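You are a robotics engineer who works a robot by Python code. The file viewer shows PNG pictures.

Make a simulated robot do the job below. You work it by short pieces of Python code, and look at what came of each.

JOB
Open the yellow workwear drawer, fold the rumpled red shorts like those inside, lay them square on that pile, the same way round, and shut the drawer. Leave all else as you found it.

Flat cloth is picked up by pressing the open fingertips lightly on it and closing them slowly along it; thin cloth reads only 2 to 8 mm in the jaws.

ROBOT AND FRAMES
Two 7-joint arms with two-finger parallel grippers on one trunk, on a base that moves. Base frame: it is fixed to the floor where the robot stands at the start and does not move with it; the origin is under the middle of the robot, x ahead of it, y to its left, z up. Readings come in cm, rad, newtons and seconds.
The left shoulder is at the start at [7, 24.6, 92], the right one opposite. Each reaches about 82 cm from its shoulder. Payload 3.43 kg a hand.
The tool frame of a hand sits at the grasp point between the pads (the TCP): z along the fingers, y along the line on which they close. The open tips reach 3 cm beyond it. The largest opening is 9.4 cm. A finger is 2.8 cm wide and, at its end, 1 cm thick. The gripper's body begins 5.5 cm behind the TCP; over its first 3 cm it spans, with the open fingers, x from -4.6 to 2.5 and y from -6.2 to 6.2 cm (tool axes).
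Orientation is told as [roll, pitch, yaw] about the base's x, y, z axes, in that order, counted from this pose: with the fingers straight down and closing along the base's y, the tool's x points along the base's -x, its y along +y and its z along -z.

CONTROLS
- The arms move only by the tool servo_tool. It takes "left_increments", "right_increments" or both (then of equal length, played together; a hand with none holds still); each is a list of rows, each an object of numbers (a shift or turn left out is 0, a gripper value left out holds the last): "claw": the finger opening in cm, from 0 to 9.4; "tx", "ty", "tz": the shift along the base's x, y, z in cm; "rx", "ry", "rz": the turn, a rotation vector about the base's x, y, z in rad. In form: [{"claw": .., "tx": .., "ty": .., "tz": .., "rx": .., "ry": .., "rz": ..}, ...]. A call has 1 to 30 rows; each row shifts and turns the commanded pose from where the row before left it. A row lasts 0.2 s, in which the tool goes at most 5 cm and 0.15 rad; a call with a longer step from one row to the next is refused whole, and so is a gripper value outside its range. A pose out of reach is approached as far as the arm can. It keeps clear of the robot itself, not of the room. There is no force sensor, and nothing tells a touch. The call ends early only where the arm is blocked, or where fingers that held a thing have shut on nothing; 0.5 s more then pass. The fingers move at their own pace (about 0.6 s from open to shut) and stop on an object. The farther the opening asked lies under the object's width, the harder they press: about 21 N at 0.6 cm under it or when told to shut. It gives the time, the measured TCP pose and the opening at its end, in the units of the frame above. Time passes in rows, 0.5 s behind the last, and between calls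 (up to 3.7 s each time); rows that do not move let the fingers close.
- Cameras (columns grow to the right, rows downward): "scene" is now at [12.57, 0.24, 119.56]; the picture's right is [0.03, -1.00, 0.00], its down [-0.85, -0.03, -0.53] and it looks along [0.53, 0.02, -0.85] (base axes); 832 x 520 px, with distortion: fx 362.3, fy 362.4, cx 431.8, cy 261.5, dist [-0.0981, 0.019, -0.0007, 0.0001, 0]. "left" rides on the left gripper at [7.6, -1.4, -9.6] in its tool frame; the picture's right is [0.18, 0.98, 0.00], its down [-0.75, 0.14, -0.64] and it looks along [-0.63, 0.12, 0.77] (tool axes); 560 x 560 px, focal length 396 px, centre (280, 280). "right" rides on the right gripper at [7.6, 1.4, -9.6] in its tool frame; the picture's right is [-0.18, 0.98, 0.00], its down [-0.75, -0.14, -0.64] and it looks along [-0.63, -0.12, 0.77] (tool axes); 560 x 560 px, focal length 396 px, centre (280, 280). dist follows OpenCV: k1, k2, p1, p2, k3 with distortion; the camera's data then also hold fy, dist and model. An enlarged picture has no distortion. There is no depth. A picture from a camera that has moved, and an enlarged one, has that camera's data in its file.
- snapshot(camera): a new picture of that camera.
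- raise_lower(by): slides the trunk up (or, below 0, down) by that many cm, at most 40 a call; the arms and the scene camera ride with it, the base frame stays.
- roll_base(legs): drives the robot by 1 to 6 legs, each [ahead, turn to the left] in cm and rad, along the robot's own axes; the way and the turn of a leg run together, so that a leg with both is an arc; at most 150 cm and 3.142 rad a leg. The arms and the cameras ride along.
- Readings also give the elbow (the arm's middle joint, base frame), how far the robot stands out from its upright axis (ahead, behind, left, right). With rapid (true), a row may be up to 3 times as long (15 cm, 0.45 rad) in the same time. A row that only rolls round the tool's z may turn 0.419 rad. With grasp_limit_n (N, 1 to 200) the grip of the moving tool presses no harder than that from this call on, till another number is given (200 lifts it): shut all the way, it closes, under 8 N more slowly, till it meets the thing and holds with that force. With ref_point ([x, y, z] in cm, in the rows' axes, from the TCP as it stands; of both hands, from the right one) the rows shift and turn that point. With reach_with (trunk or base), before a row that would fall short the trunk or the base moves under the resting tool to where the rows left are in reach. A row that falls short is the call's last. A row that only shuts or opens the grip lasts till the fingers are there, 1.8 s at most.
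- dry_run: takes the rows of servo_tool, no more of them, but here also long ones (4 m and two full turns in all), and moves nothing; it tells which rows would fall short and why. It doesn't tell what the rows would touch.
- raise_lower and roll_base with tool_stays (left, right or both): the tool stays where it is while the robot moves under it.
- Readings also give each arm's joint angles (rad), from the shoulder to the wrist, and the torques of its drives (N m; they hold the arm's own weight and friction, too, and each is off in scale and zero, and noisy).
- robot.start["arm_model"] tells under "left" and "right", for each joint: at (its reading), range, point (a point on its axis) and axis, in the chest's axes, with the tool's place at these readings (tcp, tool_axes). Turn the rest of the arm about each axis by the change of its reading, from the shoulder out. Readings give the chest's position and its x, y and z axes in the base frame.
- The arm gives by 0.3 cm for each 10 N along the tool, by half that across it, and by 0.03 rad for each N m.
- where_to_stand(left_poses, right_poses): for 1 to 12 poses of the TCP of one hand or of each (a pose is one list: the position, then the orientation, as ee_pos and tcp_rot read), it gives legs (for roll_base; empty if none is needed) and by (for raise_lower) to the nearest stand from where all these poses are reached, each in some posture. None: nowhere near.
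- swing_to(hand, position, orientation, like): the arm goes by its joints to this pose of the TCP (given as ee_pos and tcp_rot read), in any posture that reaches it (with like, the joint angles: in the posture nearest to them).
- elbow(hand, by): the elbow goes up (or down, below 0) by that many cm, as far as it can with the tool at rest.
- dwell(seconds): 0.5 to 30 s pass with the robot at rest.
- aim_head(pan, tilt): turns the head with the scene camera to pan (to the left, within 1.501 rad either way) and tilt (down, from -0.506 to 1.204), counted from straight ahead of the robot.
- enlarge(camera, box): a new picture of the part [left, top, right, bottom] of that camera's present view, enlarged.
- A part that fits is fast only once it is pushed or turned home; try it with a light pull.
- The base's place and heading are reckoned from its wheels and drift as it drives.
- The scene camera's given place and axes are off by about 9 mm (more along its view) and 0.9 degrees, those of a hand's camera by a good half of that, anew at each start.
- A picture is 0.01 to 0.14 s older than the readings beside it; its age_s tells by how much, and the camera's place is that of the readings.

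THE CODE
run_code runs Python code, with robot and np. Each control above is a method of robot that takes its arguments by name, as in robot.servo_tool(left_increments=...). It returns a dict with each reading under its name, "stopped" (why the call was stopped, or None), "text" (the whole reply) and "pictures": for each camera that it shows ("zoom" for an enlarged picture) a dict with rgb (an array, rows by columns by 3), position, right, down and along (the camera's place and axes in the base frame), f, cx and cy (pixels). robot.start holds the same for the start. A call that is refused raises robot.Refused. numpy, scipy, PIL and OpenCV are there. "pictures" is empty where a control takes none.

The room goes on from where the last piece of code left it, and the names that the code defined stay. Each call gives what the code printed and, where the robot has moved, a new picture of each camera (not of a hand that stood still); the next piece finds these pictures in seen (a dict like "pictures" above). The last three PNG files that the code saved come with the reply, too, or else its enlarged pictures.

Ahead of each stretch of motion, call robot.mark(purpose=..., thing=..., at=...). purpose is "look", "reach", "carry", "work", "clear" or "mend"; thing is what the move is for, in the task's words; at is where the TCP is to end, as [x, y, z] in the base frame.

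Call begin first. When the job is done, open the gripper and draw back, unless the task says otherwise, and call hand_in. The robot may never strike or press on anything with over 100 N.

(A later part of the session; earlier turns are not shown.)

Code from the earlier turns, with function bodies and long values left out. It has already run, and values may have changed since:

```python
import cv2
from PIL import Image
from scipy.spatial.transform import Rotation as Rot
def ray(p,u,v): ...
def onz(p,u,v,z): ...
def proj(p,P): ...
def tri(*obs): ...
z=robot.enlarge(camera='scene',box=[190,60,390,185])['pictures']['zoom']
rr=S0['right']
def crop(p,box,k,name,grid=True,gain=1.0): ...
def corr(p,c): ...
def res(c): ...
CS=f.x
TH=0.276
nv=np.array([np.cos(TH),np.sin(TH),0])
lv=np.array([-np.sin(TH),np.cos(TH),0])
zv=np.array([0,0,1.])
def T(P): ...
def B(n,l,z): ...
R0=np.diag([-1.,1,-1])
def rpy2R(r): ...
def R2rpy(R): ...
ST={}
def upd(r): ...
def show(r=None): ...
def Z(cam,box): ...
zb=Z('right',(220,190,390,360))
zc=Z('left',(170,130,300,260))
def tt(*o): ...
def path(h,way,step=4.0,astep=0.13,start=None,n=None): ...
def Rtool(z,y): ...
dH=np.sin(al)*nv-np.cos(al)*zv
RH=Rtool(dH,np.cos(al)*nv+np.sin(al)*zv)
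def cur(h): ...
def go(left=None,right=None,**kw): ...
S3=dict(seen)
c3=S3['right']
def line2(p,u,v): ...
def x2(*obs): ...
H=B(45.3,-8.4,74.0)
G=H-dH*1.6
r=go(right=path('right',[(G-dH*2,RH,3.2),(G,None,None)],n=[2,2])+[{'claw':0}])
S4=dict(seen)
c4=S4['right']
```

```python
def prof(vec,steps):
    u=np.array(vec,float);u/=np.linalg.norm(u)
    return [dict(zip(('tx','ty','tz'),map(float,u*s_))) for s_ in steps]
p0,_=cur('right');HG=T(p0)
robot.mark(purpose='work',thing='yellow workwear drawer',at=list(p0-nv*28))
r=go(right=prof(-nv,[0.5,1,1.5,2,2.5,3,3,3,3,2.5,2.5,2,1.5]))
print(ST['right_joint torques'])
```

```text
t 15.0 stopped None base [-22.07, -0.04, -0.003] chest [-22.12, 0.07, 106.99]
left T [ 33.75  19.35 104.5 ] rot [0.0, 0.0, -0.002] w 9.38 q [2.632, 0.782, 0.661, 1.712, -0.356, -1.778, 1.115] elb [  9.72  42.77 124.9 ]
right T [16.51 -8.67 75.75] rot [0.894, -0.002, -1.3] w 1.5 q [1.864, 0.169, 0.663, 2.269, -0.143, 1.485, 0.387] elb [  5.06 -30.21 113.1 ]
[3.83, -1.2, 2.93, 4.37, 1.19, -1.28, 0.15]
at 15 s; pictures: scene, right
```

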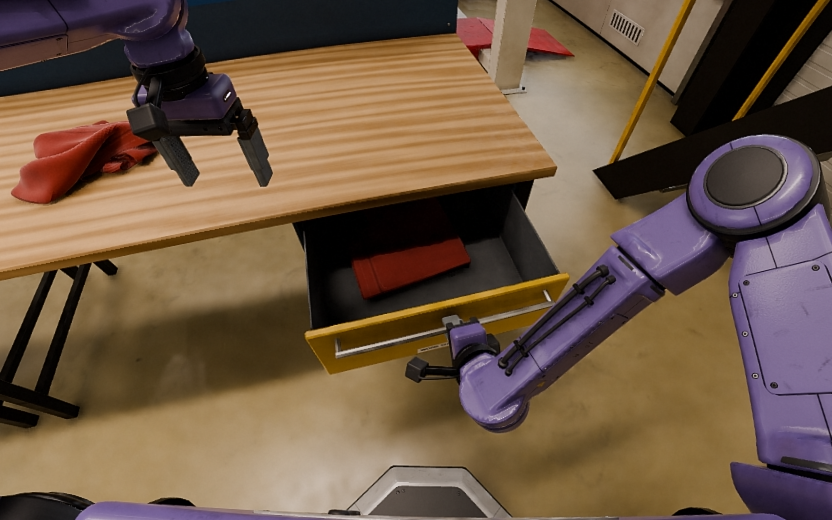

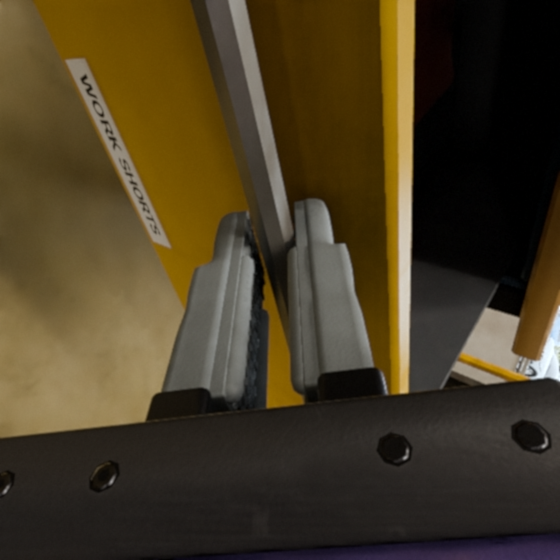

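```python
S5=dict(seen)
zd=Z('scene',(320,190,520,315))
g=(255*(zd['rgb']/255.)**(1/2.2)).astype(np.uint8)
Image.fromarray(zd['rgb']).save('a.png');Image.fromarray(g).save('b.png')
zd2=Z('scene',(340,222,480,310))
Image.fromarray((255*np.clip(zd2['rgb']/140.,0,1)**(1/1.6)).astype(np.uint8)).save('c.png')
```

```text
at 15 s; pictures: a.png, b.png, c.png
```

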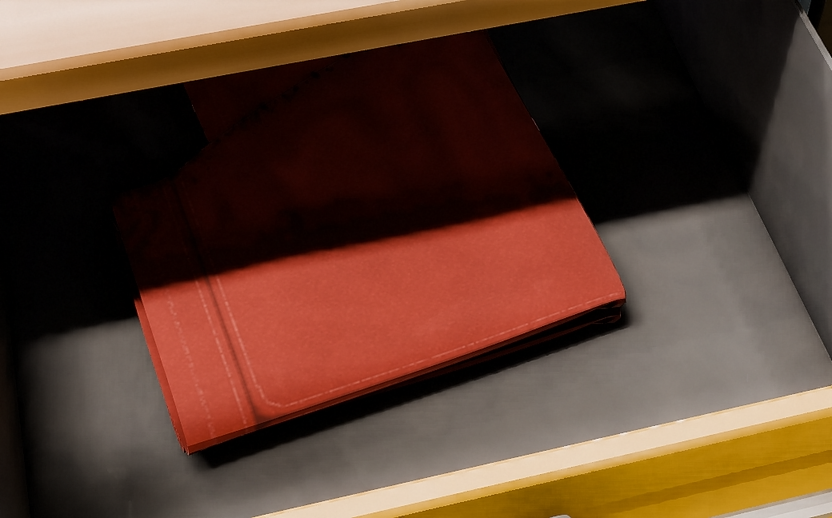

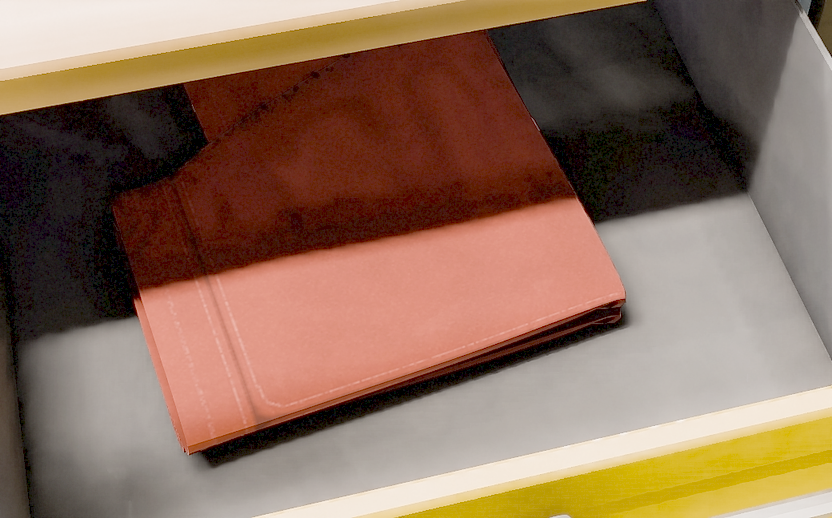

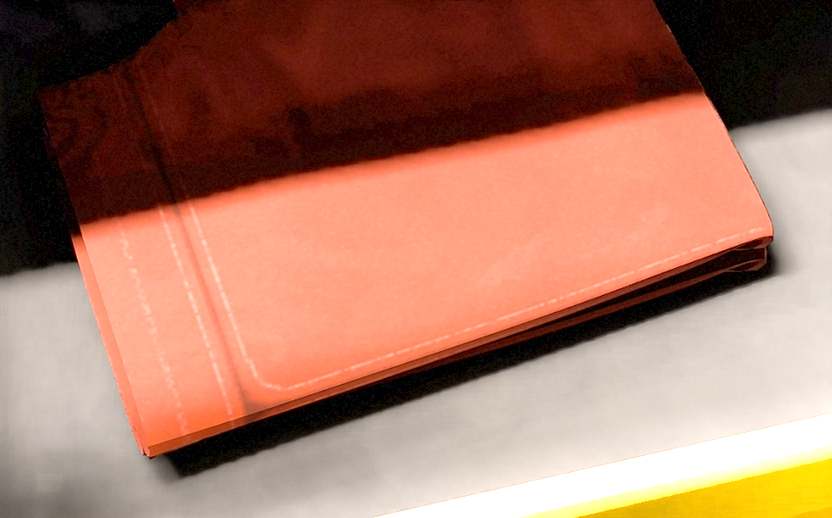

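```python
zdc=corr(zd,CS)
for z_ in(59,61):
    print(z_,[T(onz(zdc,u,v,z_)) for u,v in [(188,450),(626,298),(487,32),(112,197),(208,143),(187,83)]])
print('floor',[T(onz(zdc,u,v,58)) for u,v in [(750,193),(22,340)]])
AM=robot.start['arm_model']
def fk(h,q):
    m=AM[h];M=np.eye(4);ax=[];pt=[]
    for i in range(7):
        a=np.array(m['axis'][i]);a=a/np.linalg.norm(a);p=np.array(m['point'][i])
        ax.append(M[:3,:3]@a);pt.append(M[:3,:3]@p+M[:3,3])
        R=Rot.from_rotvec(a*(q[i]-m['at'][i])).as_matrix();A=np.eye(4);A[:3,:3]=R;A[:3,3]=p-R@p
        M=M@A
    p=M[:3,:3]@np.array(m['tcp'])+M[:3,3];R=M[:3,:3]@np.array(m['tool_axes']).T
    J=np.array([np.r_[np.cross(a,p-o),a] for a,o in zip(ax,pt)]).T
    return p,R,J,np.array(pt),np.array(ax)
p,R,J,pt,ax=fk('right',ST['right_joint angles']);print(p+ST['chest position'],ST['right_ee_pos'])
print('torque per N of pull', J[:3].T@(-nv)/100)
print(robot.dry_run(right_increments=prof(-nv,[2]*8))['text'])
```

```text
59 [array([36.8 ,  6.16, 59.  ]), array([ 40.75, -21.66,  59.  ]), array([ 65.26, -19.54,  59.  ]), array([56.63,  8.01, 59.  ]), array([59.71,  1.27, 59.  ]), array([65.5 ,  1.77, 59.  ])]
61 [array([35.59,  6.07, 61.  ]), array([ 39.44, -21.  ,  61.  ]), array([ 63.29, -18.93,  61.  ]), array([54.89,  7.87, 61.  ]), array([57.89,  1.31, 61.  ]), array([63.52,  1.81, 61.  ])]
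floor [array([ 47.49, -32.71,  58.  ]), array([47.56, 14.78, 58.  ])]
[18.29 -3.74 75.77] [18.25, -3.84, 75.75]
torque per N of pull [-0.3  -0.13 -0.1   0.42  0.08 -0.04  0.  ]
right hand would fall short: row 5, 6, 7, 8 (row 5: the arm would meet the robot's body; short by 1.1 cm and 0.0 rad; the last pose is in reach with the trunk moved by 5.0 cm; with reach_with the robot looks for a place from which the rows are in reach)
at 15 s; pictures: scene
```

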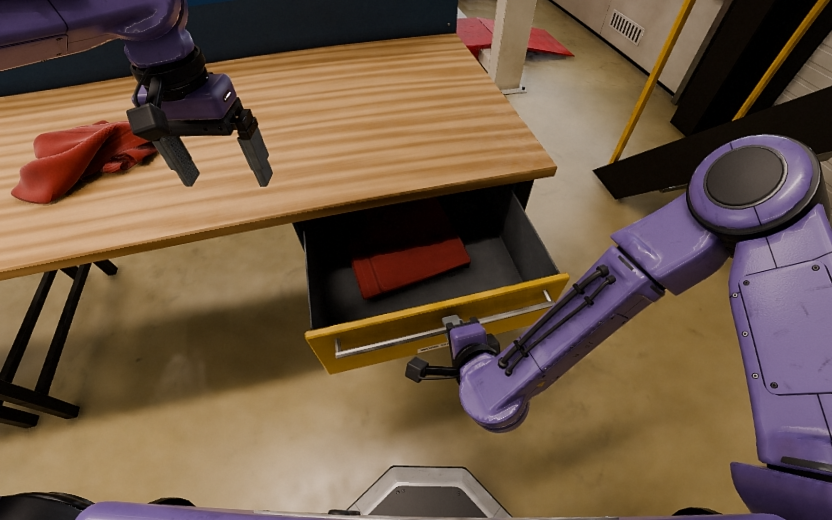

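```python
robot.mark(purpose='work',thing='yellow workwear drawer',at=list(cur('right')[0]-nv*18))
show(robot.roll_base(legs=[[-14,0]],tool_stays='right'))
print(robot.dry_run(right_increments=prof(-nv,[2]*11))['text'])
r=go(right=prof(-nv,[0.7,1.3,2,2,2,1.5,1.5,1]))
print(ST['right_joint torques'])
```

```text
t 18.2 stopped None base [-35.97, 0.26, -0.006] chest [-36.18, 0.08, 106.98]
left T [ 20.24  23.13 104.59] rot [0.0, -0.002, -0.004] w 9.38 q [2.632, 0.782, 0.661, 1.712, -0.356, -1.78, 1.117] elb [ -3.65  46.56 124.9 ]
right T [16.23 -8.74 75.78] rot [0.89, -0.004, -1.302] w 1.36 q [1.833, 0.262, 0.707, 1.881, 0.073, 1.016, 0.311] elb [ -9.33 -28.85 112.2 ]
right hand would fall short: row 11 (row 11: joint 4 at its end (1 is at the shoulder); short by 0.5 cm and 0.0 rad; the last pose is in reach with the trunk moved by 5.0 cm; with reach_with the robot looks for a place from which the rows are in reach)
t 20.1 stopped None base [-35.95, 0.26, -0.006] chest [-35.98, 0.14, 106.98]
left T [ 20.45  23.13 104.47] rot [0.0, 0.002, -0.004] w 9.38 q [2.632, 0.782, 0.661, 1.712, -0.356, -1.78, 1.117] elb [ -3.65  46.56 124.9 ]
right T [ 4.84 -8.78 75.95] rot [0.901, -0.005, -1.302] w 1.33 q [1.897, 0.3, 0.6, 2.269, -0.192, 1.372, 0.387] elb [-10.25 -29.94 113.7 ]
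[6.33, 0.24, 2.45, 3.31, 0.95, -0.38, 0.08]
at 20 s; pictures: scene, right, left
```

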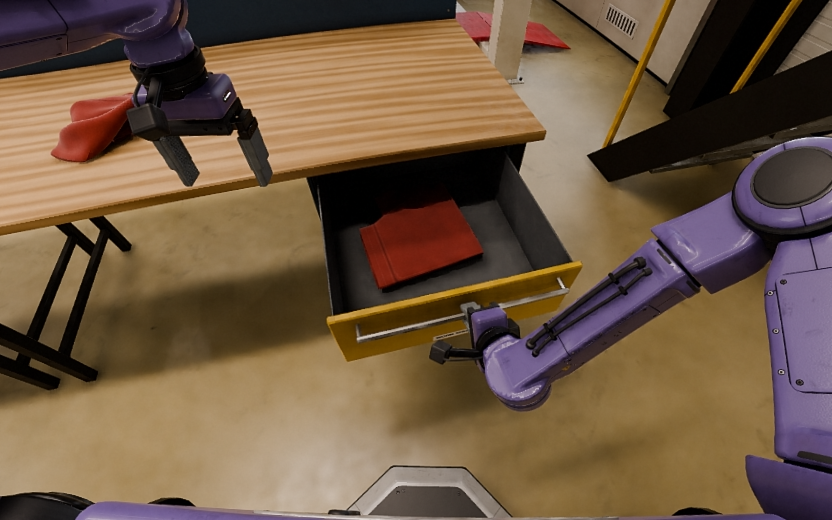

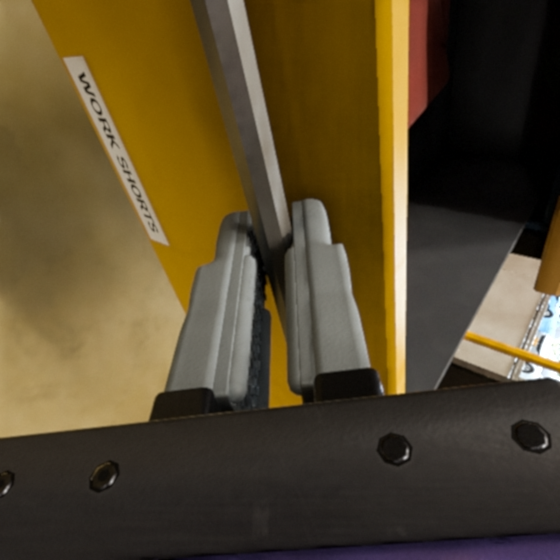

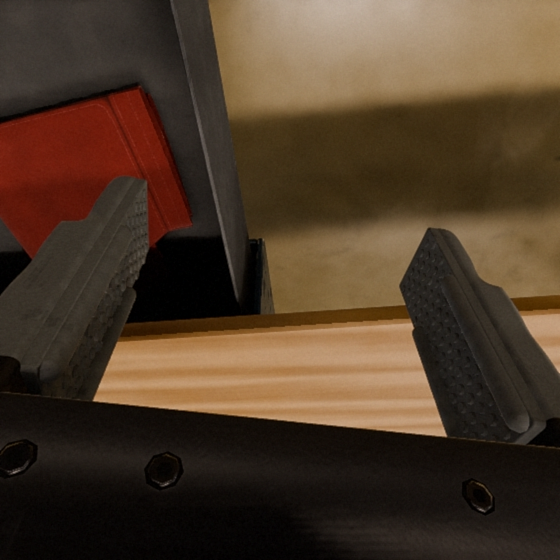

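```python
S6=dict(seen)
zd=Z('scene',(320,165,530,300))
g=(255*np.clip(zd['rgb']/200.,0,1)**(1/1.8)).astype(np.uint8)
Image.fromarray(g).save('a.png')
zl=Z('left',(0,60,220,280));Image.fromarray((255*np.clip(zl['rgb']/200.,0,1)**(1/1.4)).astype(np.uint8)).save('b.png')
```

```text
at 20 s; pictures: a.png, b.png
```

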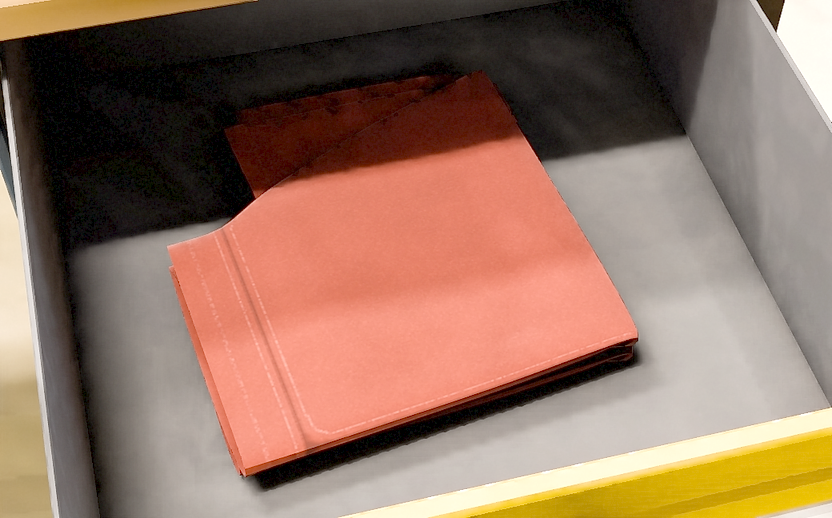

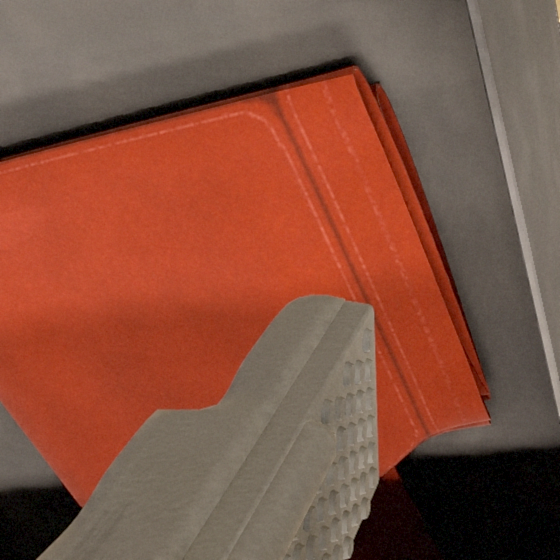

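```python
zdc=corr(zd,CS)
print('waist near corner',tt((zdc,245,470),(zl,357,67)))
print('waist far corner',tt((zdc,167,246),(zl,490,421)))
print('seam far',tt((zdc,226,229),(zl,425,436)))
def ortho(p,z,nr,lr,k=12,name=None,gain=1.0,grid=5):
    ns=np.arange(nr[1],nr[0],-1/k);ls=np.arange(lr[1],lr[0],-1/k)
    Nn,Ll=np.meshgrid(ns,ls,indexing='ij')
    P=Nn[...,None]*nv+Ll[...,None]*lv+z*zv
    uv=proj(p,P.reshape(-1,3)).reshape(*Nn.shape,2).astype(np.float32)
    im=cv2.remap(p['rgb'],uv[...,0],uv[...,1],cv2.INTER_CUBIC)
    if gain!=1: im=(255*(im/255.)**(1/gain)).astype(np.uint8)
    im=np.ascontiguousarray(im)
    if grid:
        ov=im.copy()
        for n_ in np.arange(np.ceil(nr[0]/grid)*grid,nr[1],grid):
            y=int(round((nr[1]-n_)*k));cv2.line(ov,(0,y),(im.shape[1],y),(0,255,255),1)
        for l_ in np.arange(np.ceil(lr[0]/grid)*grid,lr[1],grid):
            x=int(round((lr[1]-l_)*k));cv2.line(ov,(x,0),(x,im.shape[0]),(0,255,255),1)
        im=cv2.addWeighted(im,0.8,ov,0.2,0)
        for n_ in np.arange(np.ceil(nr[0]/grid)*grid,nr[1],grid):
            cv2.putText(im,'%d'%n_,(2,int((nr[1]-n_)*k)+4),0,0.4,(0,255,255),1)
        for l_ in np.arange(np.ceil(lr[0]/grid)*grid,lr[1],grid):
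            cv2.putText(im,'%d'%l_,(int((lr[1]-l_)*k)-8,12),0,0.4,(0,255,255),1)
    if name: Image.fromarray(im).save(name)
    return im
ortho(zdc,61,(15,65),(-35,18),k=18,name='a.png',gain=1.7);
```

```text
waist near corner (array([23.9 ,  5.76, 61.8 ]), [0.13, 0.13])
waist far corner (array([44.03,  7.51, 61.11]), [0.51, 0.51])
seam far (array([44.65,  3.28, 61.11]), [0.56, 0.56])
at 20 s; pictures: a.png
```

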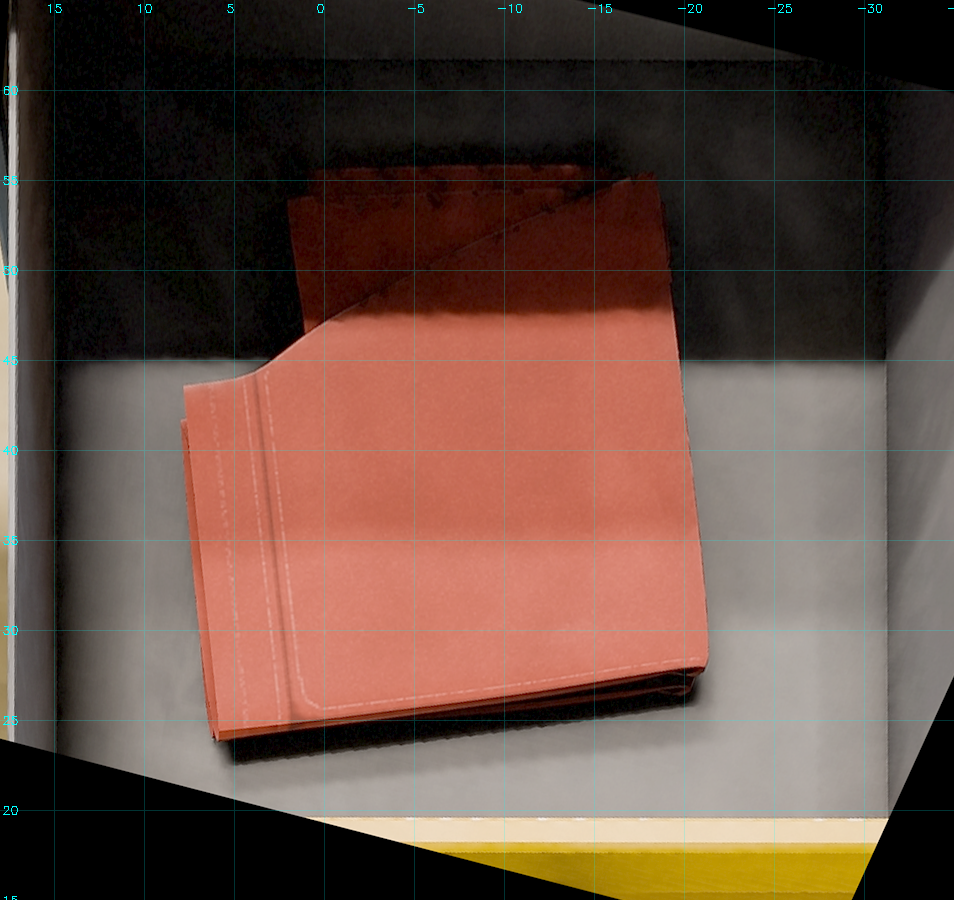

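```python
n0=T(cur('right')[0])[0]
print(robot.dry_run(right_increments=prof(-nv,[1]*11))['text'])
r=go(right=prof(-nv,[0.6,0.9,1,1,1,1,1,0.8,0.7]))
print(n0-T(cur('right')[0])[0],ST['right_joint torques'])
```

```text
right hand would fall short: row 10, 11 (row 10: joint 4 at its end (1 is at the shoulder); short by 0.4 cm and 0.0 rad; the last pose is in reach with the trunk moved by 5.0 cm; with reach_with the robot looks for a place from which the rows are in reach)
t 22.4 stopped None base [-35.92, 0.26, -0.006] chest [-35.74, 0.21, 106.98]
left T [ 20.69  23.18 104.34] rot [-0.002, 0.003, -0.002] w 9.38 q [2.632, 0.782, 0.661, 1.712, -0.356, -1.78, 1.117] elb [ -3.65  46.56 124.9 ]
right T [-2.19 -8.77 75.83] rot [0.909, -0.005, -1.302] w 1.67 q [1.885, 0.236, 0.517, 2.454, -0.377, 1.653, 0.419] elb [ -9.33 -28.54 113.3 ]
7.0342695797573205 [-2.21, -2.12, -1.93, 11.65, 2.59, -1.29, 0.04]
at 22 s; pictures: scene, right
```

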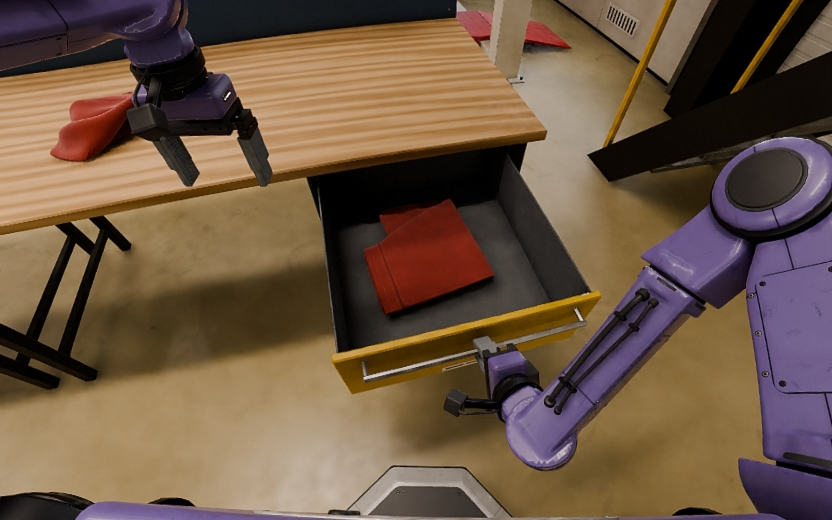

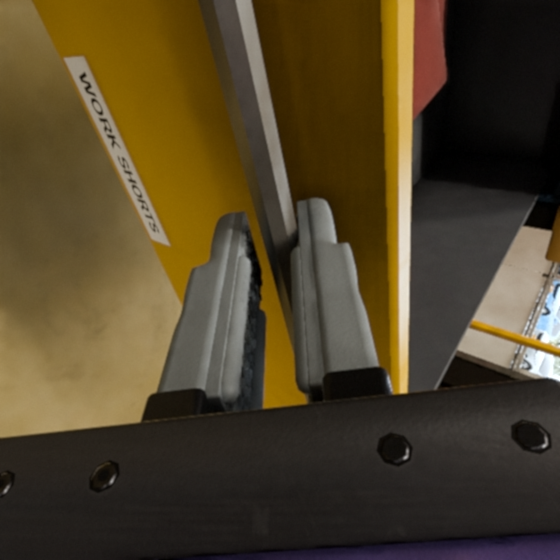

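```python
p0,R_=cur('right')
p1=p0+nv*0.9
Pt=np.array([10,-8,97.])
rows=path('right',[(p1,None,3.2),(p1-dH*2.5+zv*0.3,None,None),(p1-dH*2.5+zv*7+nv*1,None,None),(Pt,R0,9.4)],n=[2,2,2,12])
rows[4]['claw']=3.2
print(robot.dry_run(right_increments=rows)['text'])
```

```text
right hand would fall short: row 4, 5, 6, 7, 8, 9 (row 4: joint 4 at its end (1 is at the shoulder); short by 1.2 cm and 0.0 rad; another posture of the arm reaches the last pose; with reach_with the robot looks for a place from which the rows are in reach)
at 22 s; pictures: scene
```

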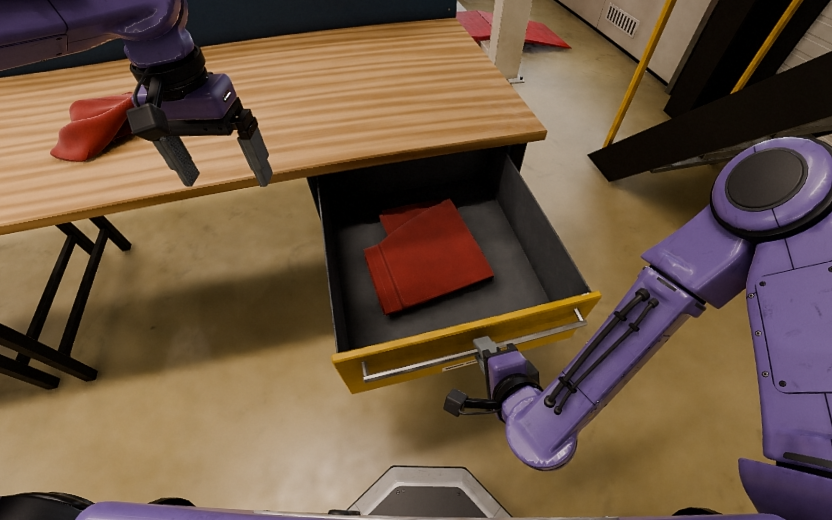

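```python
def RHa(a):
    a=np.radians(a);return Rtool(np.sin(a)*nv-np.cos(a)*zv,np.cos(a)*nv+np.sin(a)*zv)
p2=p1-dH*2.0+zv*0.3
rows=path('right',[(p1,None,3.0),(p2,RHa(42),None),(p2+zv*7+nv*0.5,RHa(25),None),(Pt,R0,9.4)],n=[2,2,3,10])
t=robot.dry_run(right_increments=rows)['text'];print(t)
if t.startswith('every'):
    robot.mark(purpose='clear',thing='yellow workwear drawer',at=list(Pt))
    r=go(right=rows)
```

```text
right hand would fall short: row 4, 5, 6, 7 (row 4: joint 4 at its end (1 is at the shoulder); short by 0.9 cm and 0.052 rad; another posture of the arm reaches the last pose; with reach_with the robot looks for a place from which the rows are in reach)
at 22 s; pictures: scene
```

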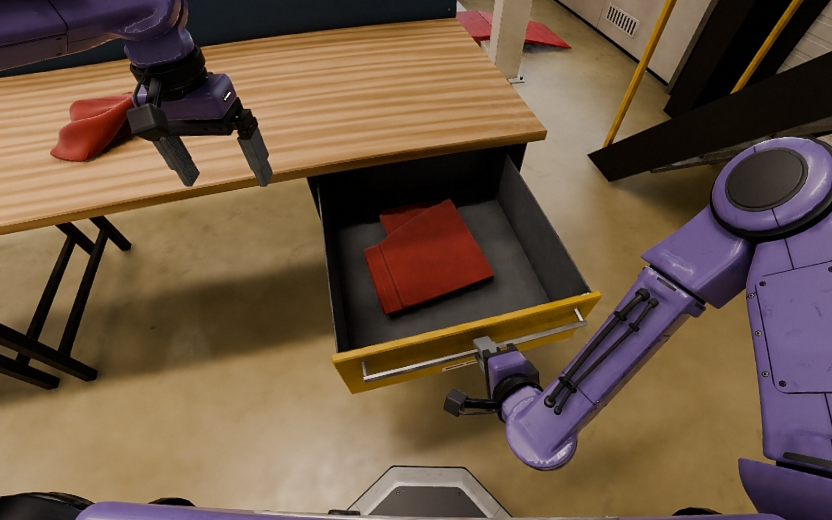

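```python
for sh in (2,3,4,5,6):
    p2=p1-dH*1.9+zv*0.3+lv*sh
    rows=path('right',[(p1,None,3.0),(p2,RHa(40),None),(p2+zv*7+nv*1.5+lv*sh,RHa(18),None),(Pt,R0,9.4)],n=[2,2,3,10])
    t=robot.dry_run(right_increments=rows)['text'];print(sh,t)
    if t.startswith('every'):
        robot.mark(purpose='clear',thing='yellow workwear drawer',at=list(Pt))
        r=go(right=rows);break
```

```text
2 every row is in reach
t 26.3 stopped None base [-35.95, 0.26, -0.006] chest [-36.01, 0.11, 106.98]
left T [ 20.41  23.11 104.49] rot [0.0, 0.0, -0.004] w 9.38 q [2.632, 0.782, 0.661, 1.712, -0.356, -1.78, 1.117] elb [ -3.65  46.56 124.9 ]
right T [  6.02 -10.39  96.88] rot [-0.017, 0.002, -0.004] w 9.38 q [2.302, 0.489, 1.028, 1.862, 1.695, 1.552, -2.487] elb [-17.7 -32.4 123.7]
at 26 s; pictures: scene, right
```

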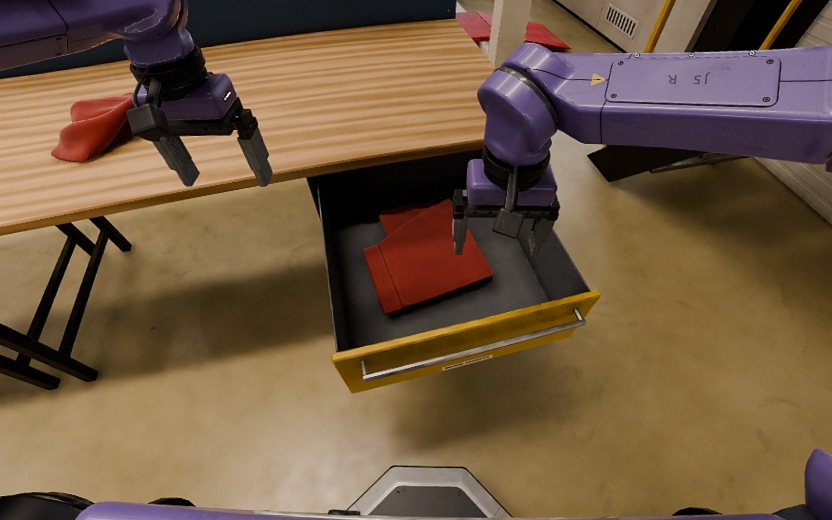

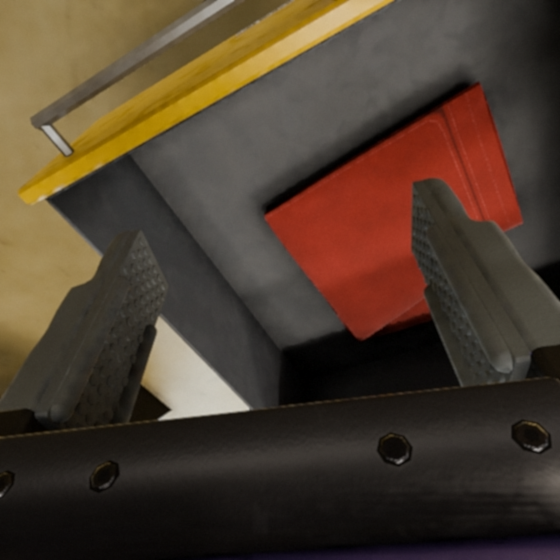

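```python
S7=dict(seen)
def br(p,name,top=200,g=1.5):
    Image.fromarray((255*np.clip(p['rgb']/top,0,1)**(1/g)).astype(np.uint8)).save(name)
zp=Z('scene',(340,190,540,315));br(zp,'a.png')
zr=Z('right',(250,70,535,355));br(zr,'b.png')
zq=Z('scene',(372,245,508,330));br(zq,'c.png')
```

```text
at 26 s; pictures: a.png, b.png, c.png
```

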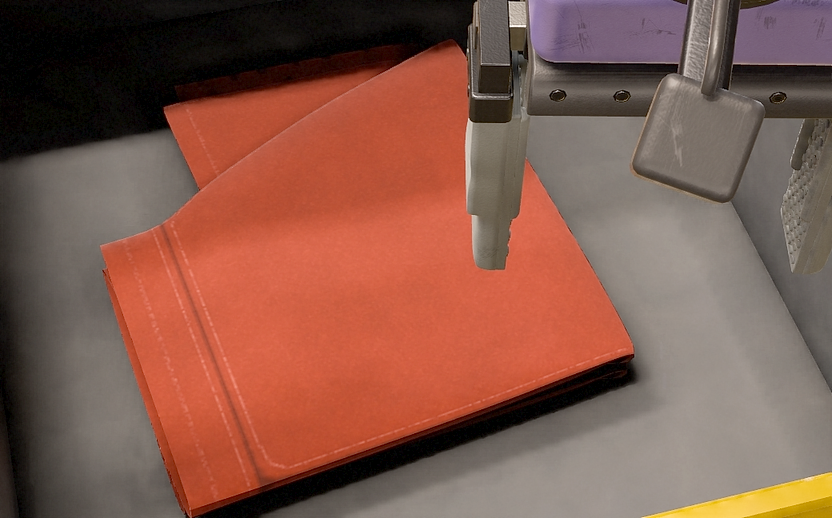

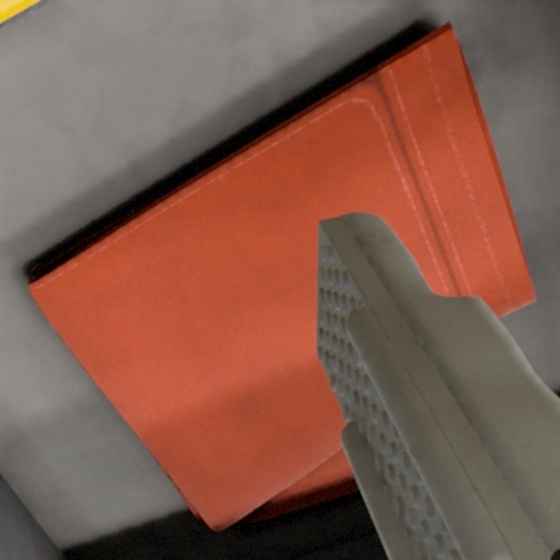

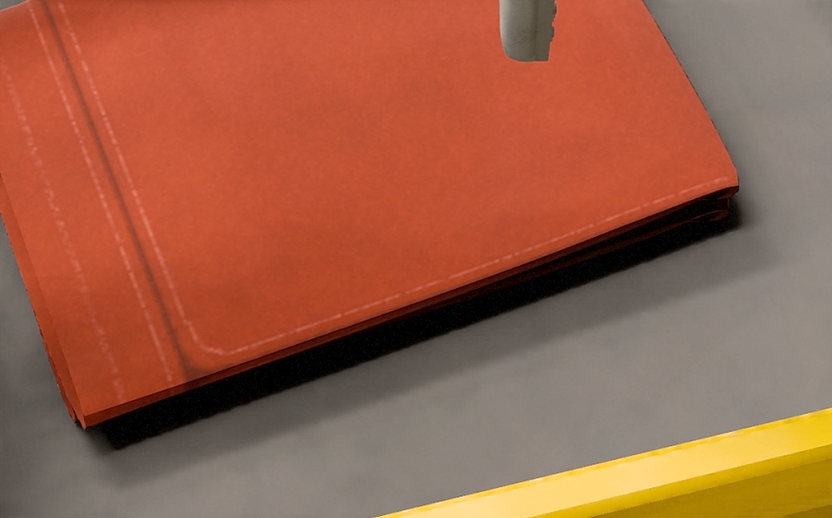

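```python
zpc=corr(zp,CS);zqc=corr(zq,CS)
print('near waist',tt((zqc,82,417),(zr,450,25)))
print('near fold',tt((zqc,738,187),(zr,29,287)))
print('far fold',tt((zpc,452,41),(zr,216,530)))
print('far waist',tt((zpc,101,246),(zr,535,300)))
s7=corr(S7['scene'],CS)
print('front top right',tt((s7,599,293),(S7['right'],20,192)))
print('handle right',tt((s7,585,321),(S7['right'],35,121)))
ortho(zpc,61.3,(10,58),(-30,15),k=20,name='a.png',gain=1.4);
ortho(s7,61.3,(-10,65),(-45,30),k=10,name='b.png',gain=1.6);
```

```text
near waist (array([17.45,  6.07, 61.42]), [0.38, 0.38])
near fold (array([ 29.21, -26.26,  46.94]), [0.4, 0.4])
far fold (array([ 39.09, -15.27,  70.96]), [0.52, 0.52])
far waist (array([34.84,  7.65, 64.  ]), [0.59, 0.59])
front top right (array([  3.17, -33.53,  76.52]), [0.27, 0.27])
handle right (array([ -0.32, -29.92,  73.37]), [0.25, 0.25])
at 26 s; pictures: a.png, b.png
```

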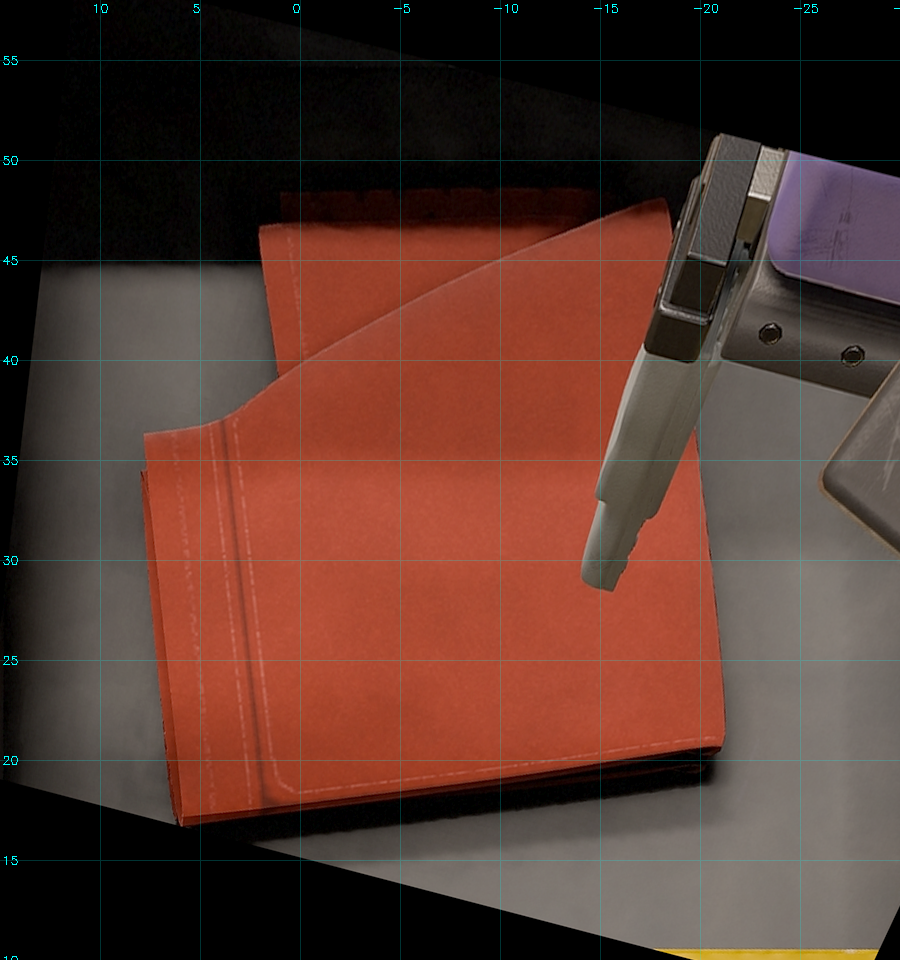

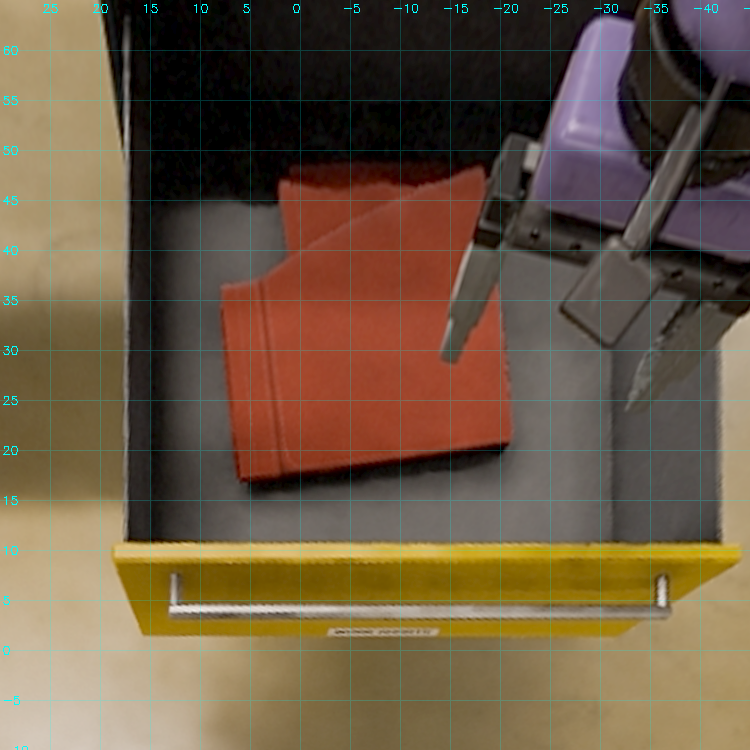

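```python
PILE=dict(nw=(17.1,6.0),nf=(20.7,-21.2),ff=(48,-18.3),fw=(36.3,7.8),z=61.3)
print('base front',onz(s7,430,466,25)-[-36,0,0],onz(s7,430,466,35)-[-36,0,0])
print('shorts',[T(onz(s7,u,v,81.3)) for u,v in [(51,154),(82,162),(128,138),(75,110)]])
robot.mark(purpose='look',thing='way to the red shorts',at=list(cur('left')[0]))
show(robot.aim_head(pan=1.35,tilt=0.75))
```

```text
base front [23.89 -0.47 25.  ] [22.94 -0.36 35.  ]
shorts [array([70.35, 80.28, 81.3 ]), array([64.19, 70.6 , 81.3 ]), array([71.09, 61.08, 81.3 ]), array([91.29, 81.17, 81.3 ])]
t 28.2 stopped None base [-35.95, 0.26, -0.006] chest [-36.02, 0.1, 106.98]
left T [ 20.41  23.11 104.5 ] rot [0.0, 0.0, -0.004] w 9.38 q [2.632, 0.782, 0.661, 1.712, -0.356, -1.78, 1.117] elb [ -3.65  46.56 124.9 ]
right T [  6.   -10.49  96.86] rot [-0.019, 0.002, -0.004] w 9.38 q [2.302, 0.49, 1.026, 1.864, 1.693, 1.552, -2.489] elb [-17.82 -32.47 123.7 ]
at 28 s; pictures: scene
```

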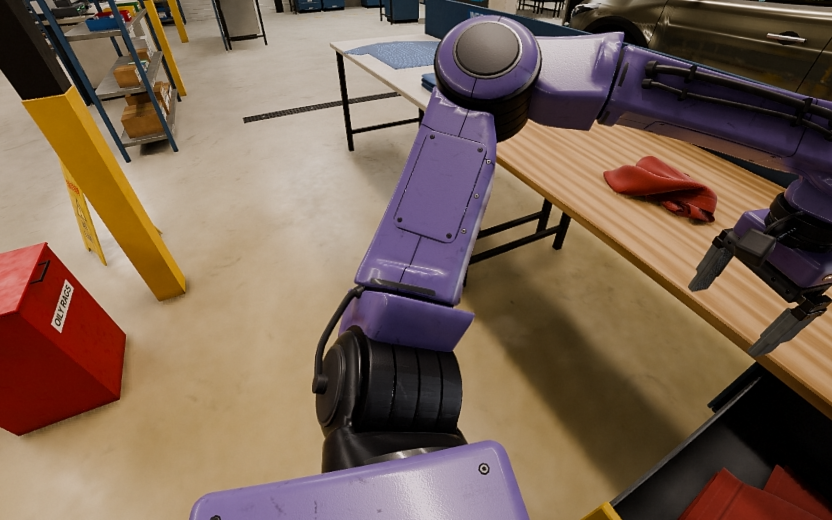

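```python
S8=dict(seen);s8=corr(S8['scene'],CS)
print('bin',[T(onz(s8,u,v,0)) for u,v in [(120,398),(125,337),(18,435)]],'post',T(onz(s8,186,292,0)),'leg',T(onz(s8,557,249,0)))
zs=Z('scene',(585,140,745,240));br(zs,'a.png',255,1.2)
ortho(corr(zs,CS),82,(50,110),(40,105),k=12,name='b.png');
```

```text
bin [array([-106.39,  129.95,    0.  ]), array([-106.62,  163.54,    0.  ]), array([-142.72,  130.08,    0.  ])] post [-78.46 181.25   0.  ] leg [114.97 120.45   0.  ]
at 28 s; pictures: a.png, b.png
```

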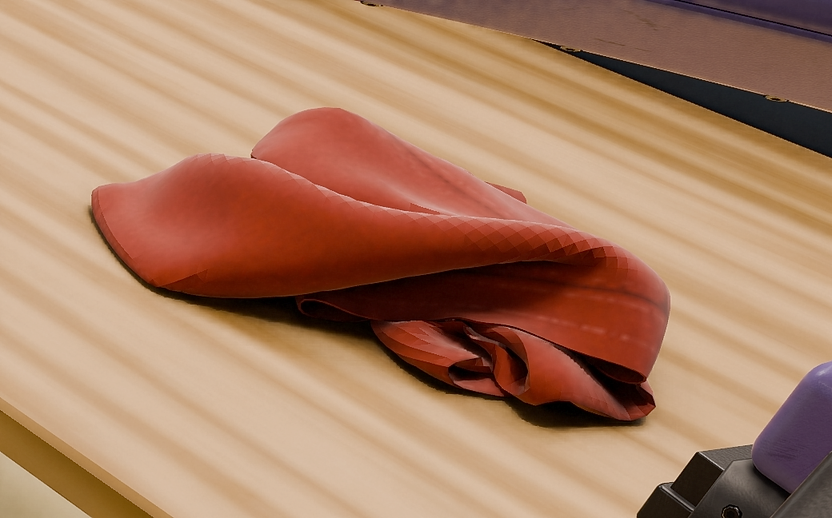

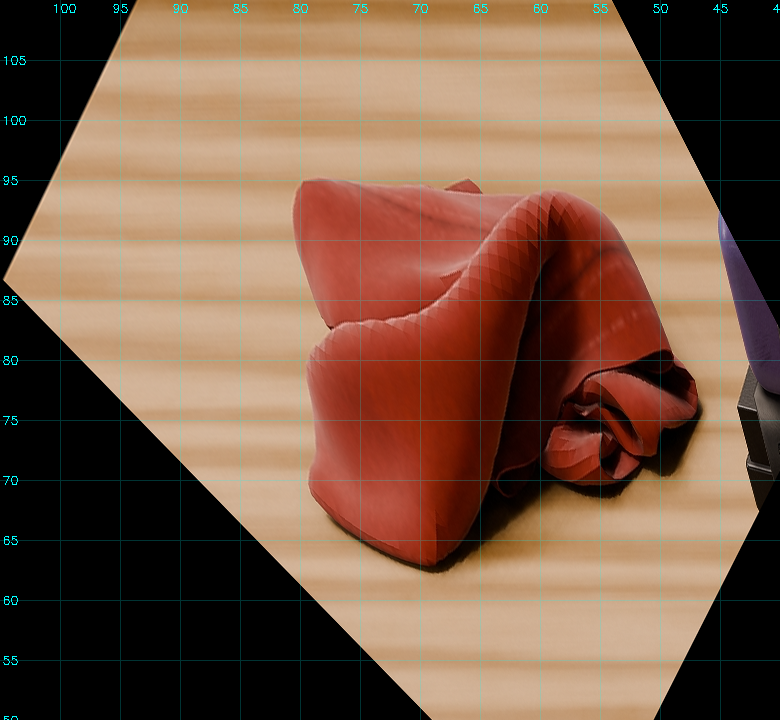

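```python
bx,by,bh=ST['robot x, y, heading']
phi=np.radians(80);turn=TH+phi-bh
robot.mark(purpose='reach',thing='red shorts',at=list(B(68,56,97)))
show(robot.roll_base(legs=[[0,float(turn)],[7.9,0],[float(56*phi),float(-phi)]]))
show(robot.aim_head(pan=0.0,tilt=0.9))
print(T([*ST['robot x, y, heading'][:2],0]),ST['robot x, y, heading'][2]-TH)
```

```text
t 37.8 stopped None base [6.24, 68.51, 0.245] chest [6.59, 68.38, 106.98]
left T [ 75.11  90.16 104.53] rot [0.0, 0.0, 0.243] w 9.38 q [2.634, 0.78, 0.658, 1.714, -0.354, -1.778, 1.115] elb [ 46.1  106.99 124.9 ]
right T [69.32 54.15 96.85] rot [-0.019, 0.002, 0.241] w 9.38 q [2.302, 0.489, 1.026, 1.862, 1.693, 1.552, -2.487] elb [ 51.73  27.03 123.7 ]
t 39.7 stopped None base [6.24, 68.51, 0.245] chest [6.62, 68.38, 106.98]
left T [ 75.13  90.16 104.51] rot [0.0, 0.0, 0.243] w 9.38 q [2.634, 0.78, 0.658, 1.714, -0.354, -1.778, 1.114] elb [ 46.1  106.99 124.9 ]
right T [69.35 54.14 96.82] rot [-0.019, 0.002, 0.243] w 9.38 q [2.3, 0.489, 1.026, 1.862, 1.693, 1.552, -2.487] elb [ 51.73  27.03 123.7 ]
[24.67 64.22  0.  ] -0.031000000000000028
at 40 s; pictures: scene, right, left
```

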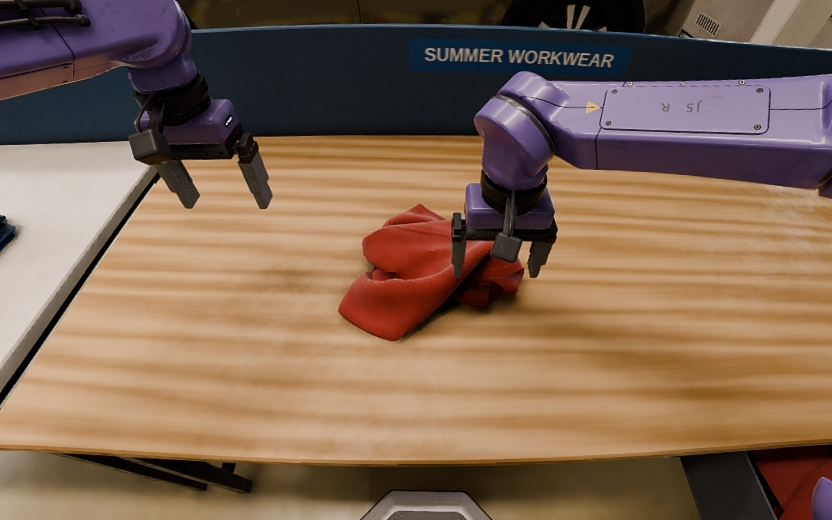

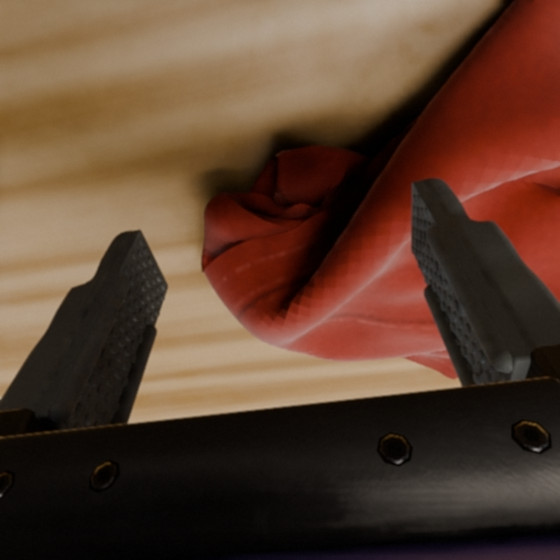

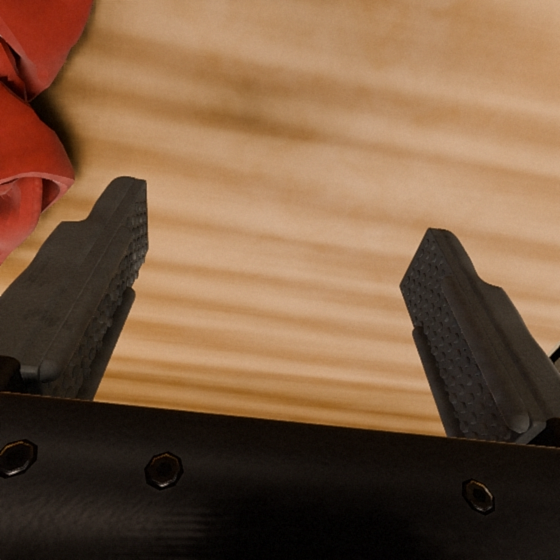

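```python
S9=dict(seen);s9=corr(S9['scene'],CS)
print([T(onz(s9,u,v,81.3)) for u,v in [(0,446),(200,455),(420,459),(650,451),(830,440),(157,176),(0,410),(350,136)]])
z9=Z('scene',(310,195,550,350));br(z9,'a.png',230,1.3)
z9r=Z('right',(185,100,485,400));br(z9r,'b.png',200,1.4)
z9l=Z('left',(0,0,280,280));br(z9l,'c.png',200,1.4)
```

```text
[array([ 47.63, 124.35,  81.3 ]), array([47.51, 94.42, 81.3 ]), array([47.42, 64.64, 81.3 ]), array([47.04, 32.91, 81.3 ]), array([46.46,  4.06, 81.3 ]), array([107.46, 128.14,  81.3 ]), array([ 52.5 , 128.07,  81.3 ]), array([122.56,  82.82,  81.3 ])]
at 40 s; pictures: a.png, b.png, c.png
```

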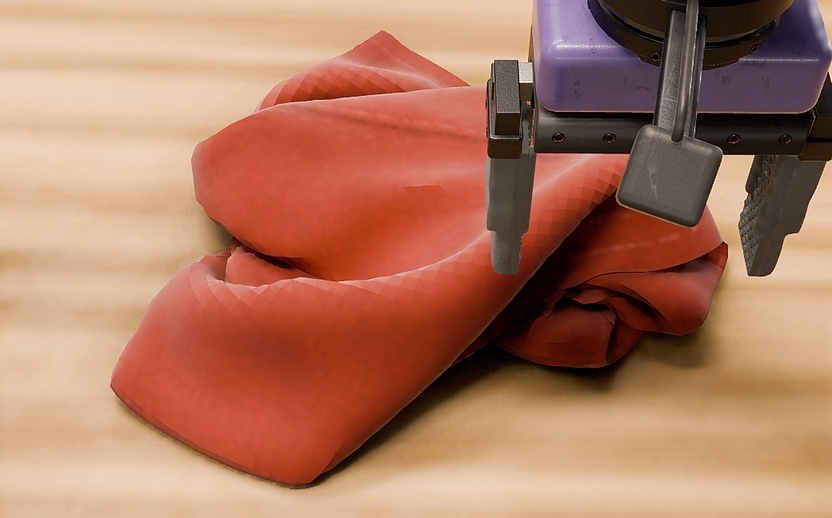

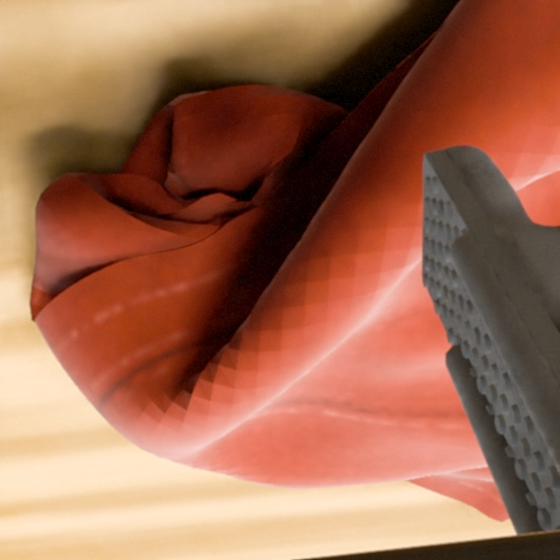

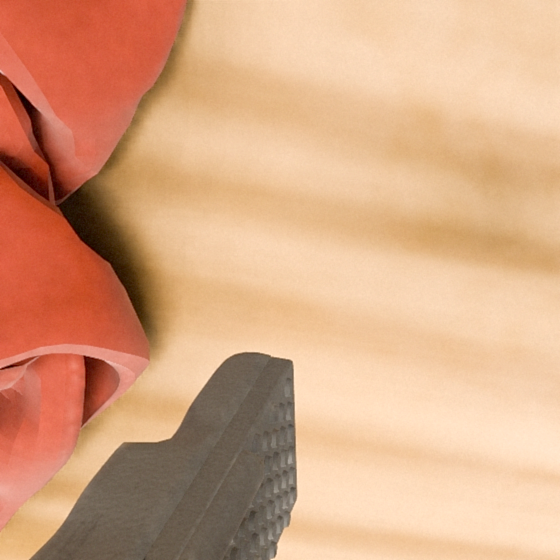

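```python
z9c=corr(z9,CS);zsc=corr(zs,CS);z0c=corr(z,CS)
print('left tip',T(onz(z9c,111,383,82)),T(onz(zsc,92,200,82)),T(onz(z0c,138,285,82)))
print('near tip',T(onz(z9c,300,485,81.6)),T(onz(zsc,165,290,81.6)),T(onz(z0c,205,362,81.6)))
print('band right',tt((z9c,722,243),(z9r,33,320)),tt((zsc,646,380),(z0c,645,306)))
print('band mid',tt((z9c,560,290),(z9r,250,208)),tt((zsc,460,320),(z0c,515,292)))
print('loop',tt((zsc,298,303),(z0c,349,328)),[T(onz(zsc,298,303,z_)) for z_ in (82,83)])
print('far tip',tt((z9c,384,31),(z9r,505,520)),tt((z9c,384,31),(zsc,518,191)))
print('left lobe',tt((z9c,194,150),(z9l,150,362)))
za1=Z('scene',(420,245,540,320));br(za1,'a.png',160,1.8)
za2=Z('right',(270,50,450,230));br(za2,'b.png',120,2.0)
Image.fromarray(cv2.resize((255*np.clip(zs['rgb'][230:440,270:680]/170,0,1)**(1/1.8)).astype(np.uint8),None,fx=2.4,fy=2.4,interpolation=cv2.INTER_CUBIC)).save('c.png')
```

```text
left tip [70.   78.17 82.  ] [67.82 78.17 82.  ] [68.87 79.98 82.  ]
near tip [64.54 68.54 81.6 ] [63.81 68.61 81.6 ] [63.63 69.9  81.6 ]
band right (array([78.52, 45.97, 82.85]), [0.49, 0.49]) (array([74.8 , 47.24, 84.69]), [0.15, 0.15])
band mid (array([77.18, 54.96, 79.98]), [0.28, 0.28]) (array([76.41, 57.75, 82.36]), [0.25, 0.25])
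loop (array([68.  , 62.89, 82.92]), [0.16, 0.16]) [array([69.31, 63.53, 82.  ]), array([67.53, 62.67, 83.  ])]
far tip (array([92.17, 64.31, 85.62]), [0.34, 0.34]) (array([93.69, 64.97, 83.13]), [0.69, 0.69])
left lobe (array([83.93, 74.97, 84.37]), [0.37, 0.37])
at 40 s; pictures: a.png, b.png, c.png
```

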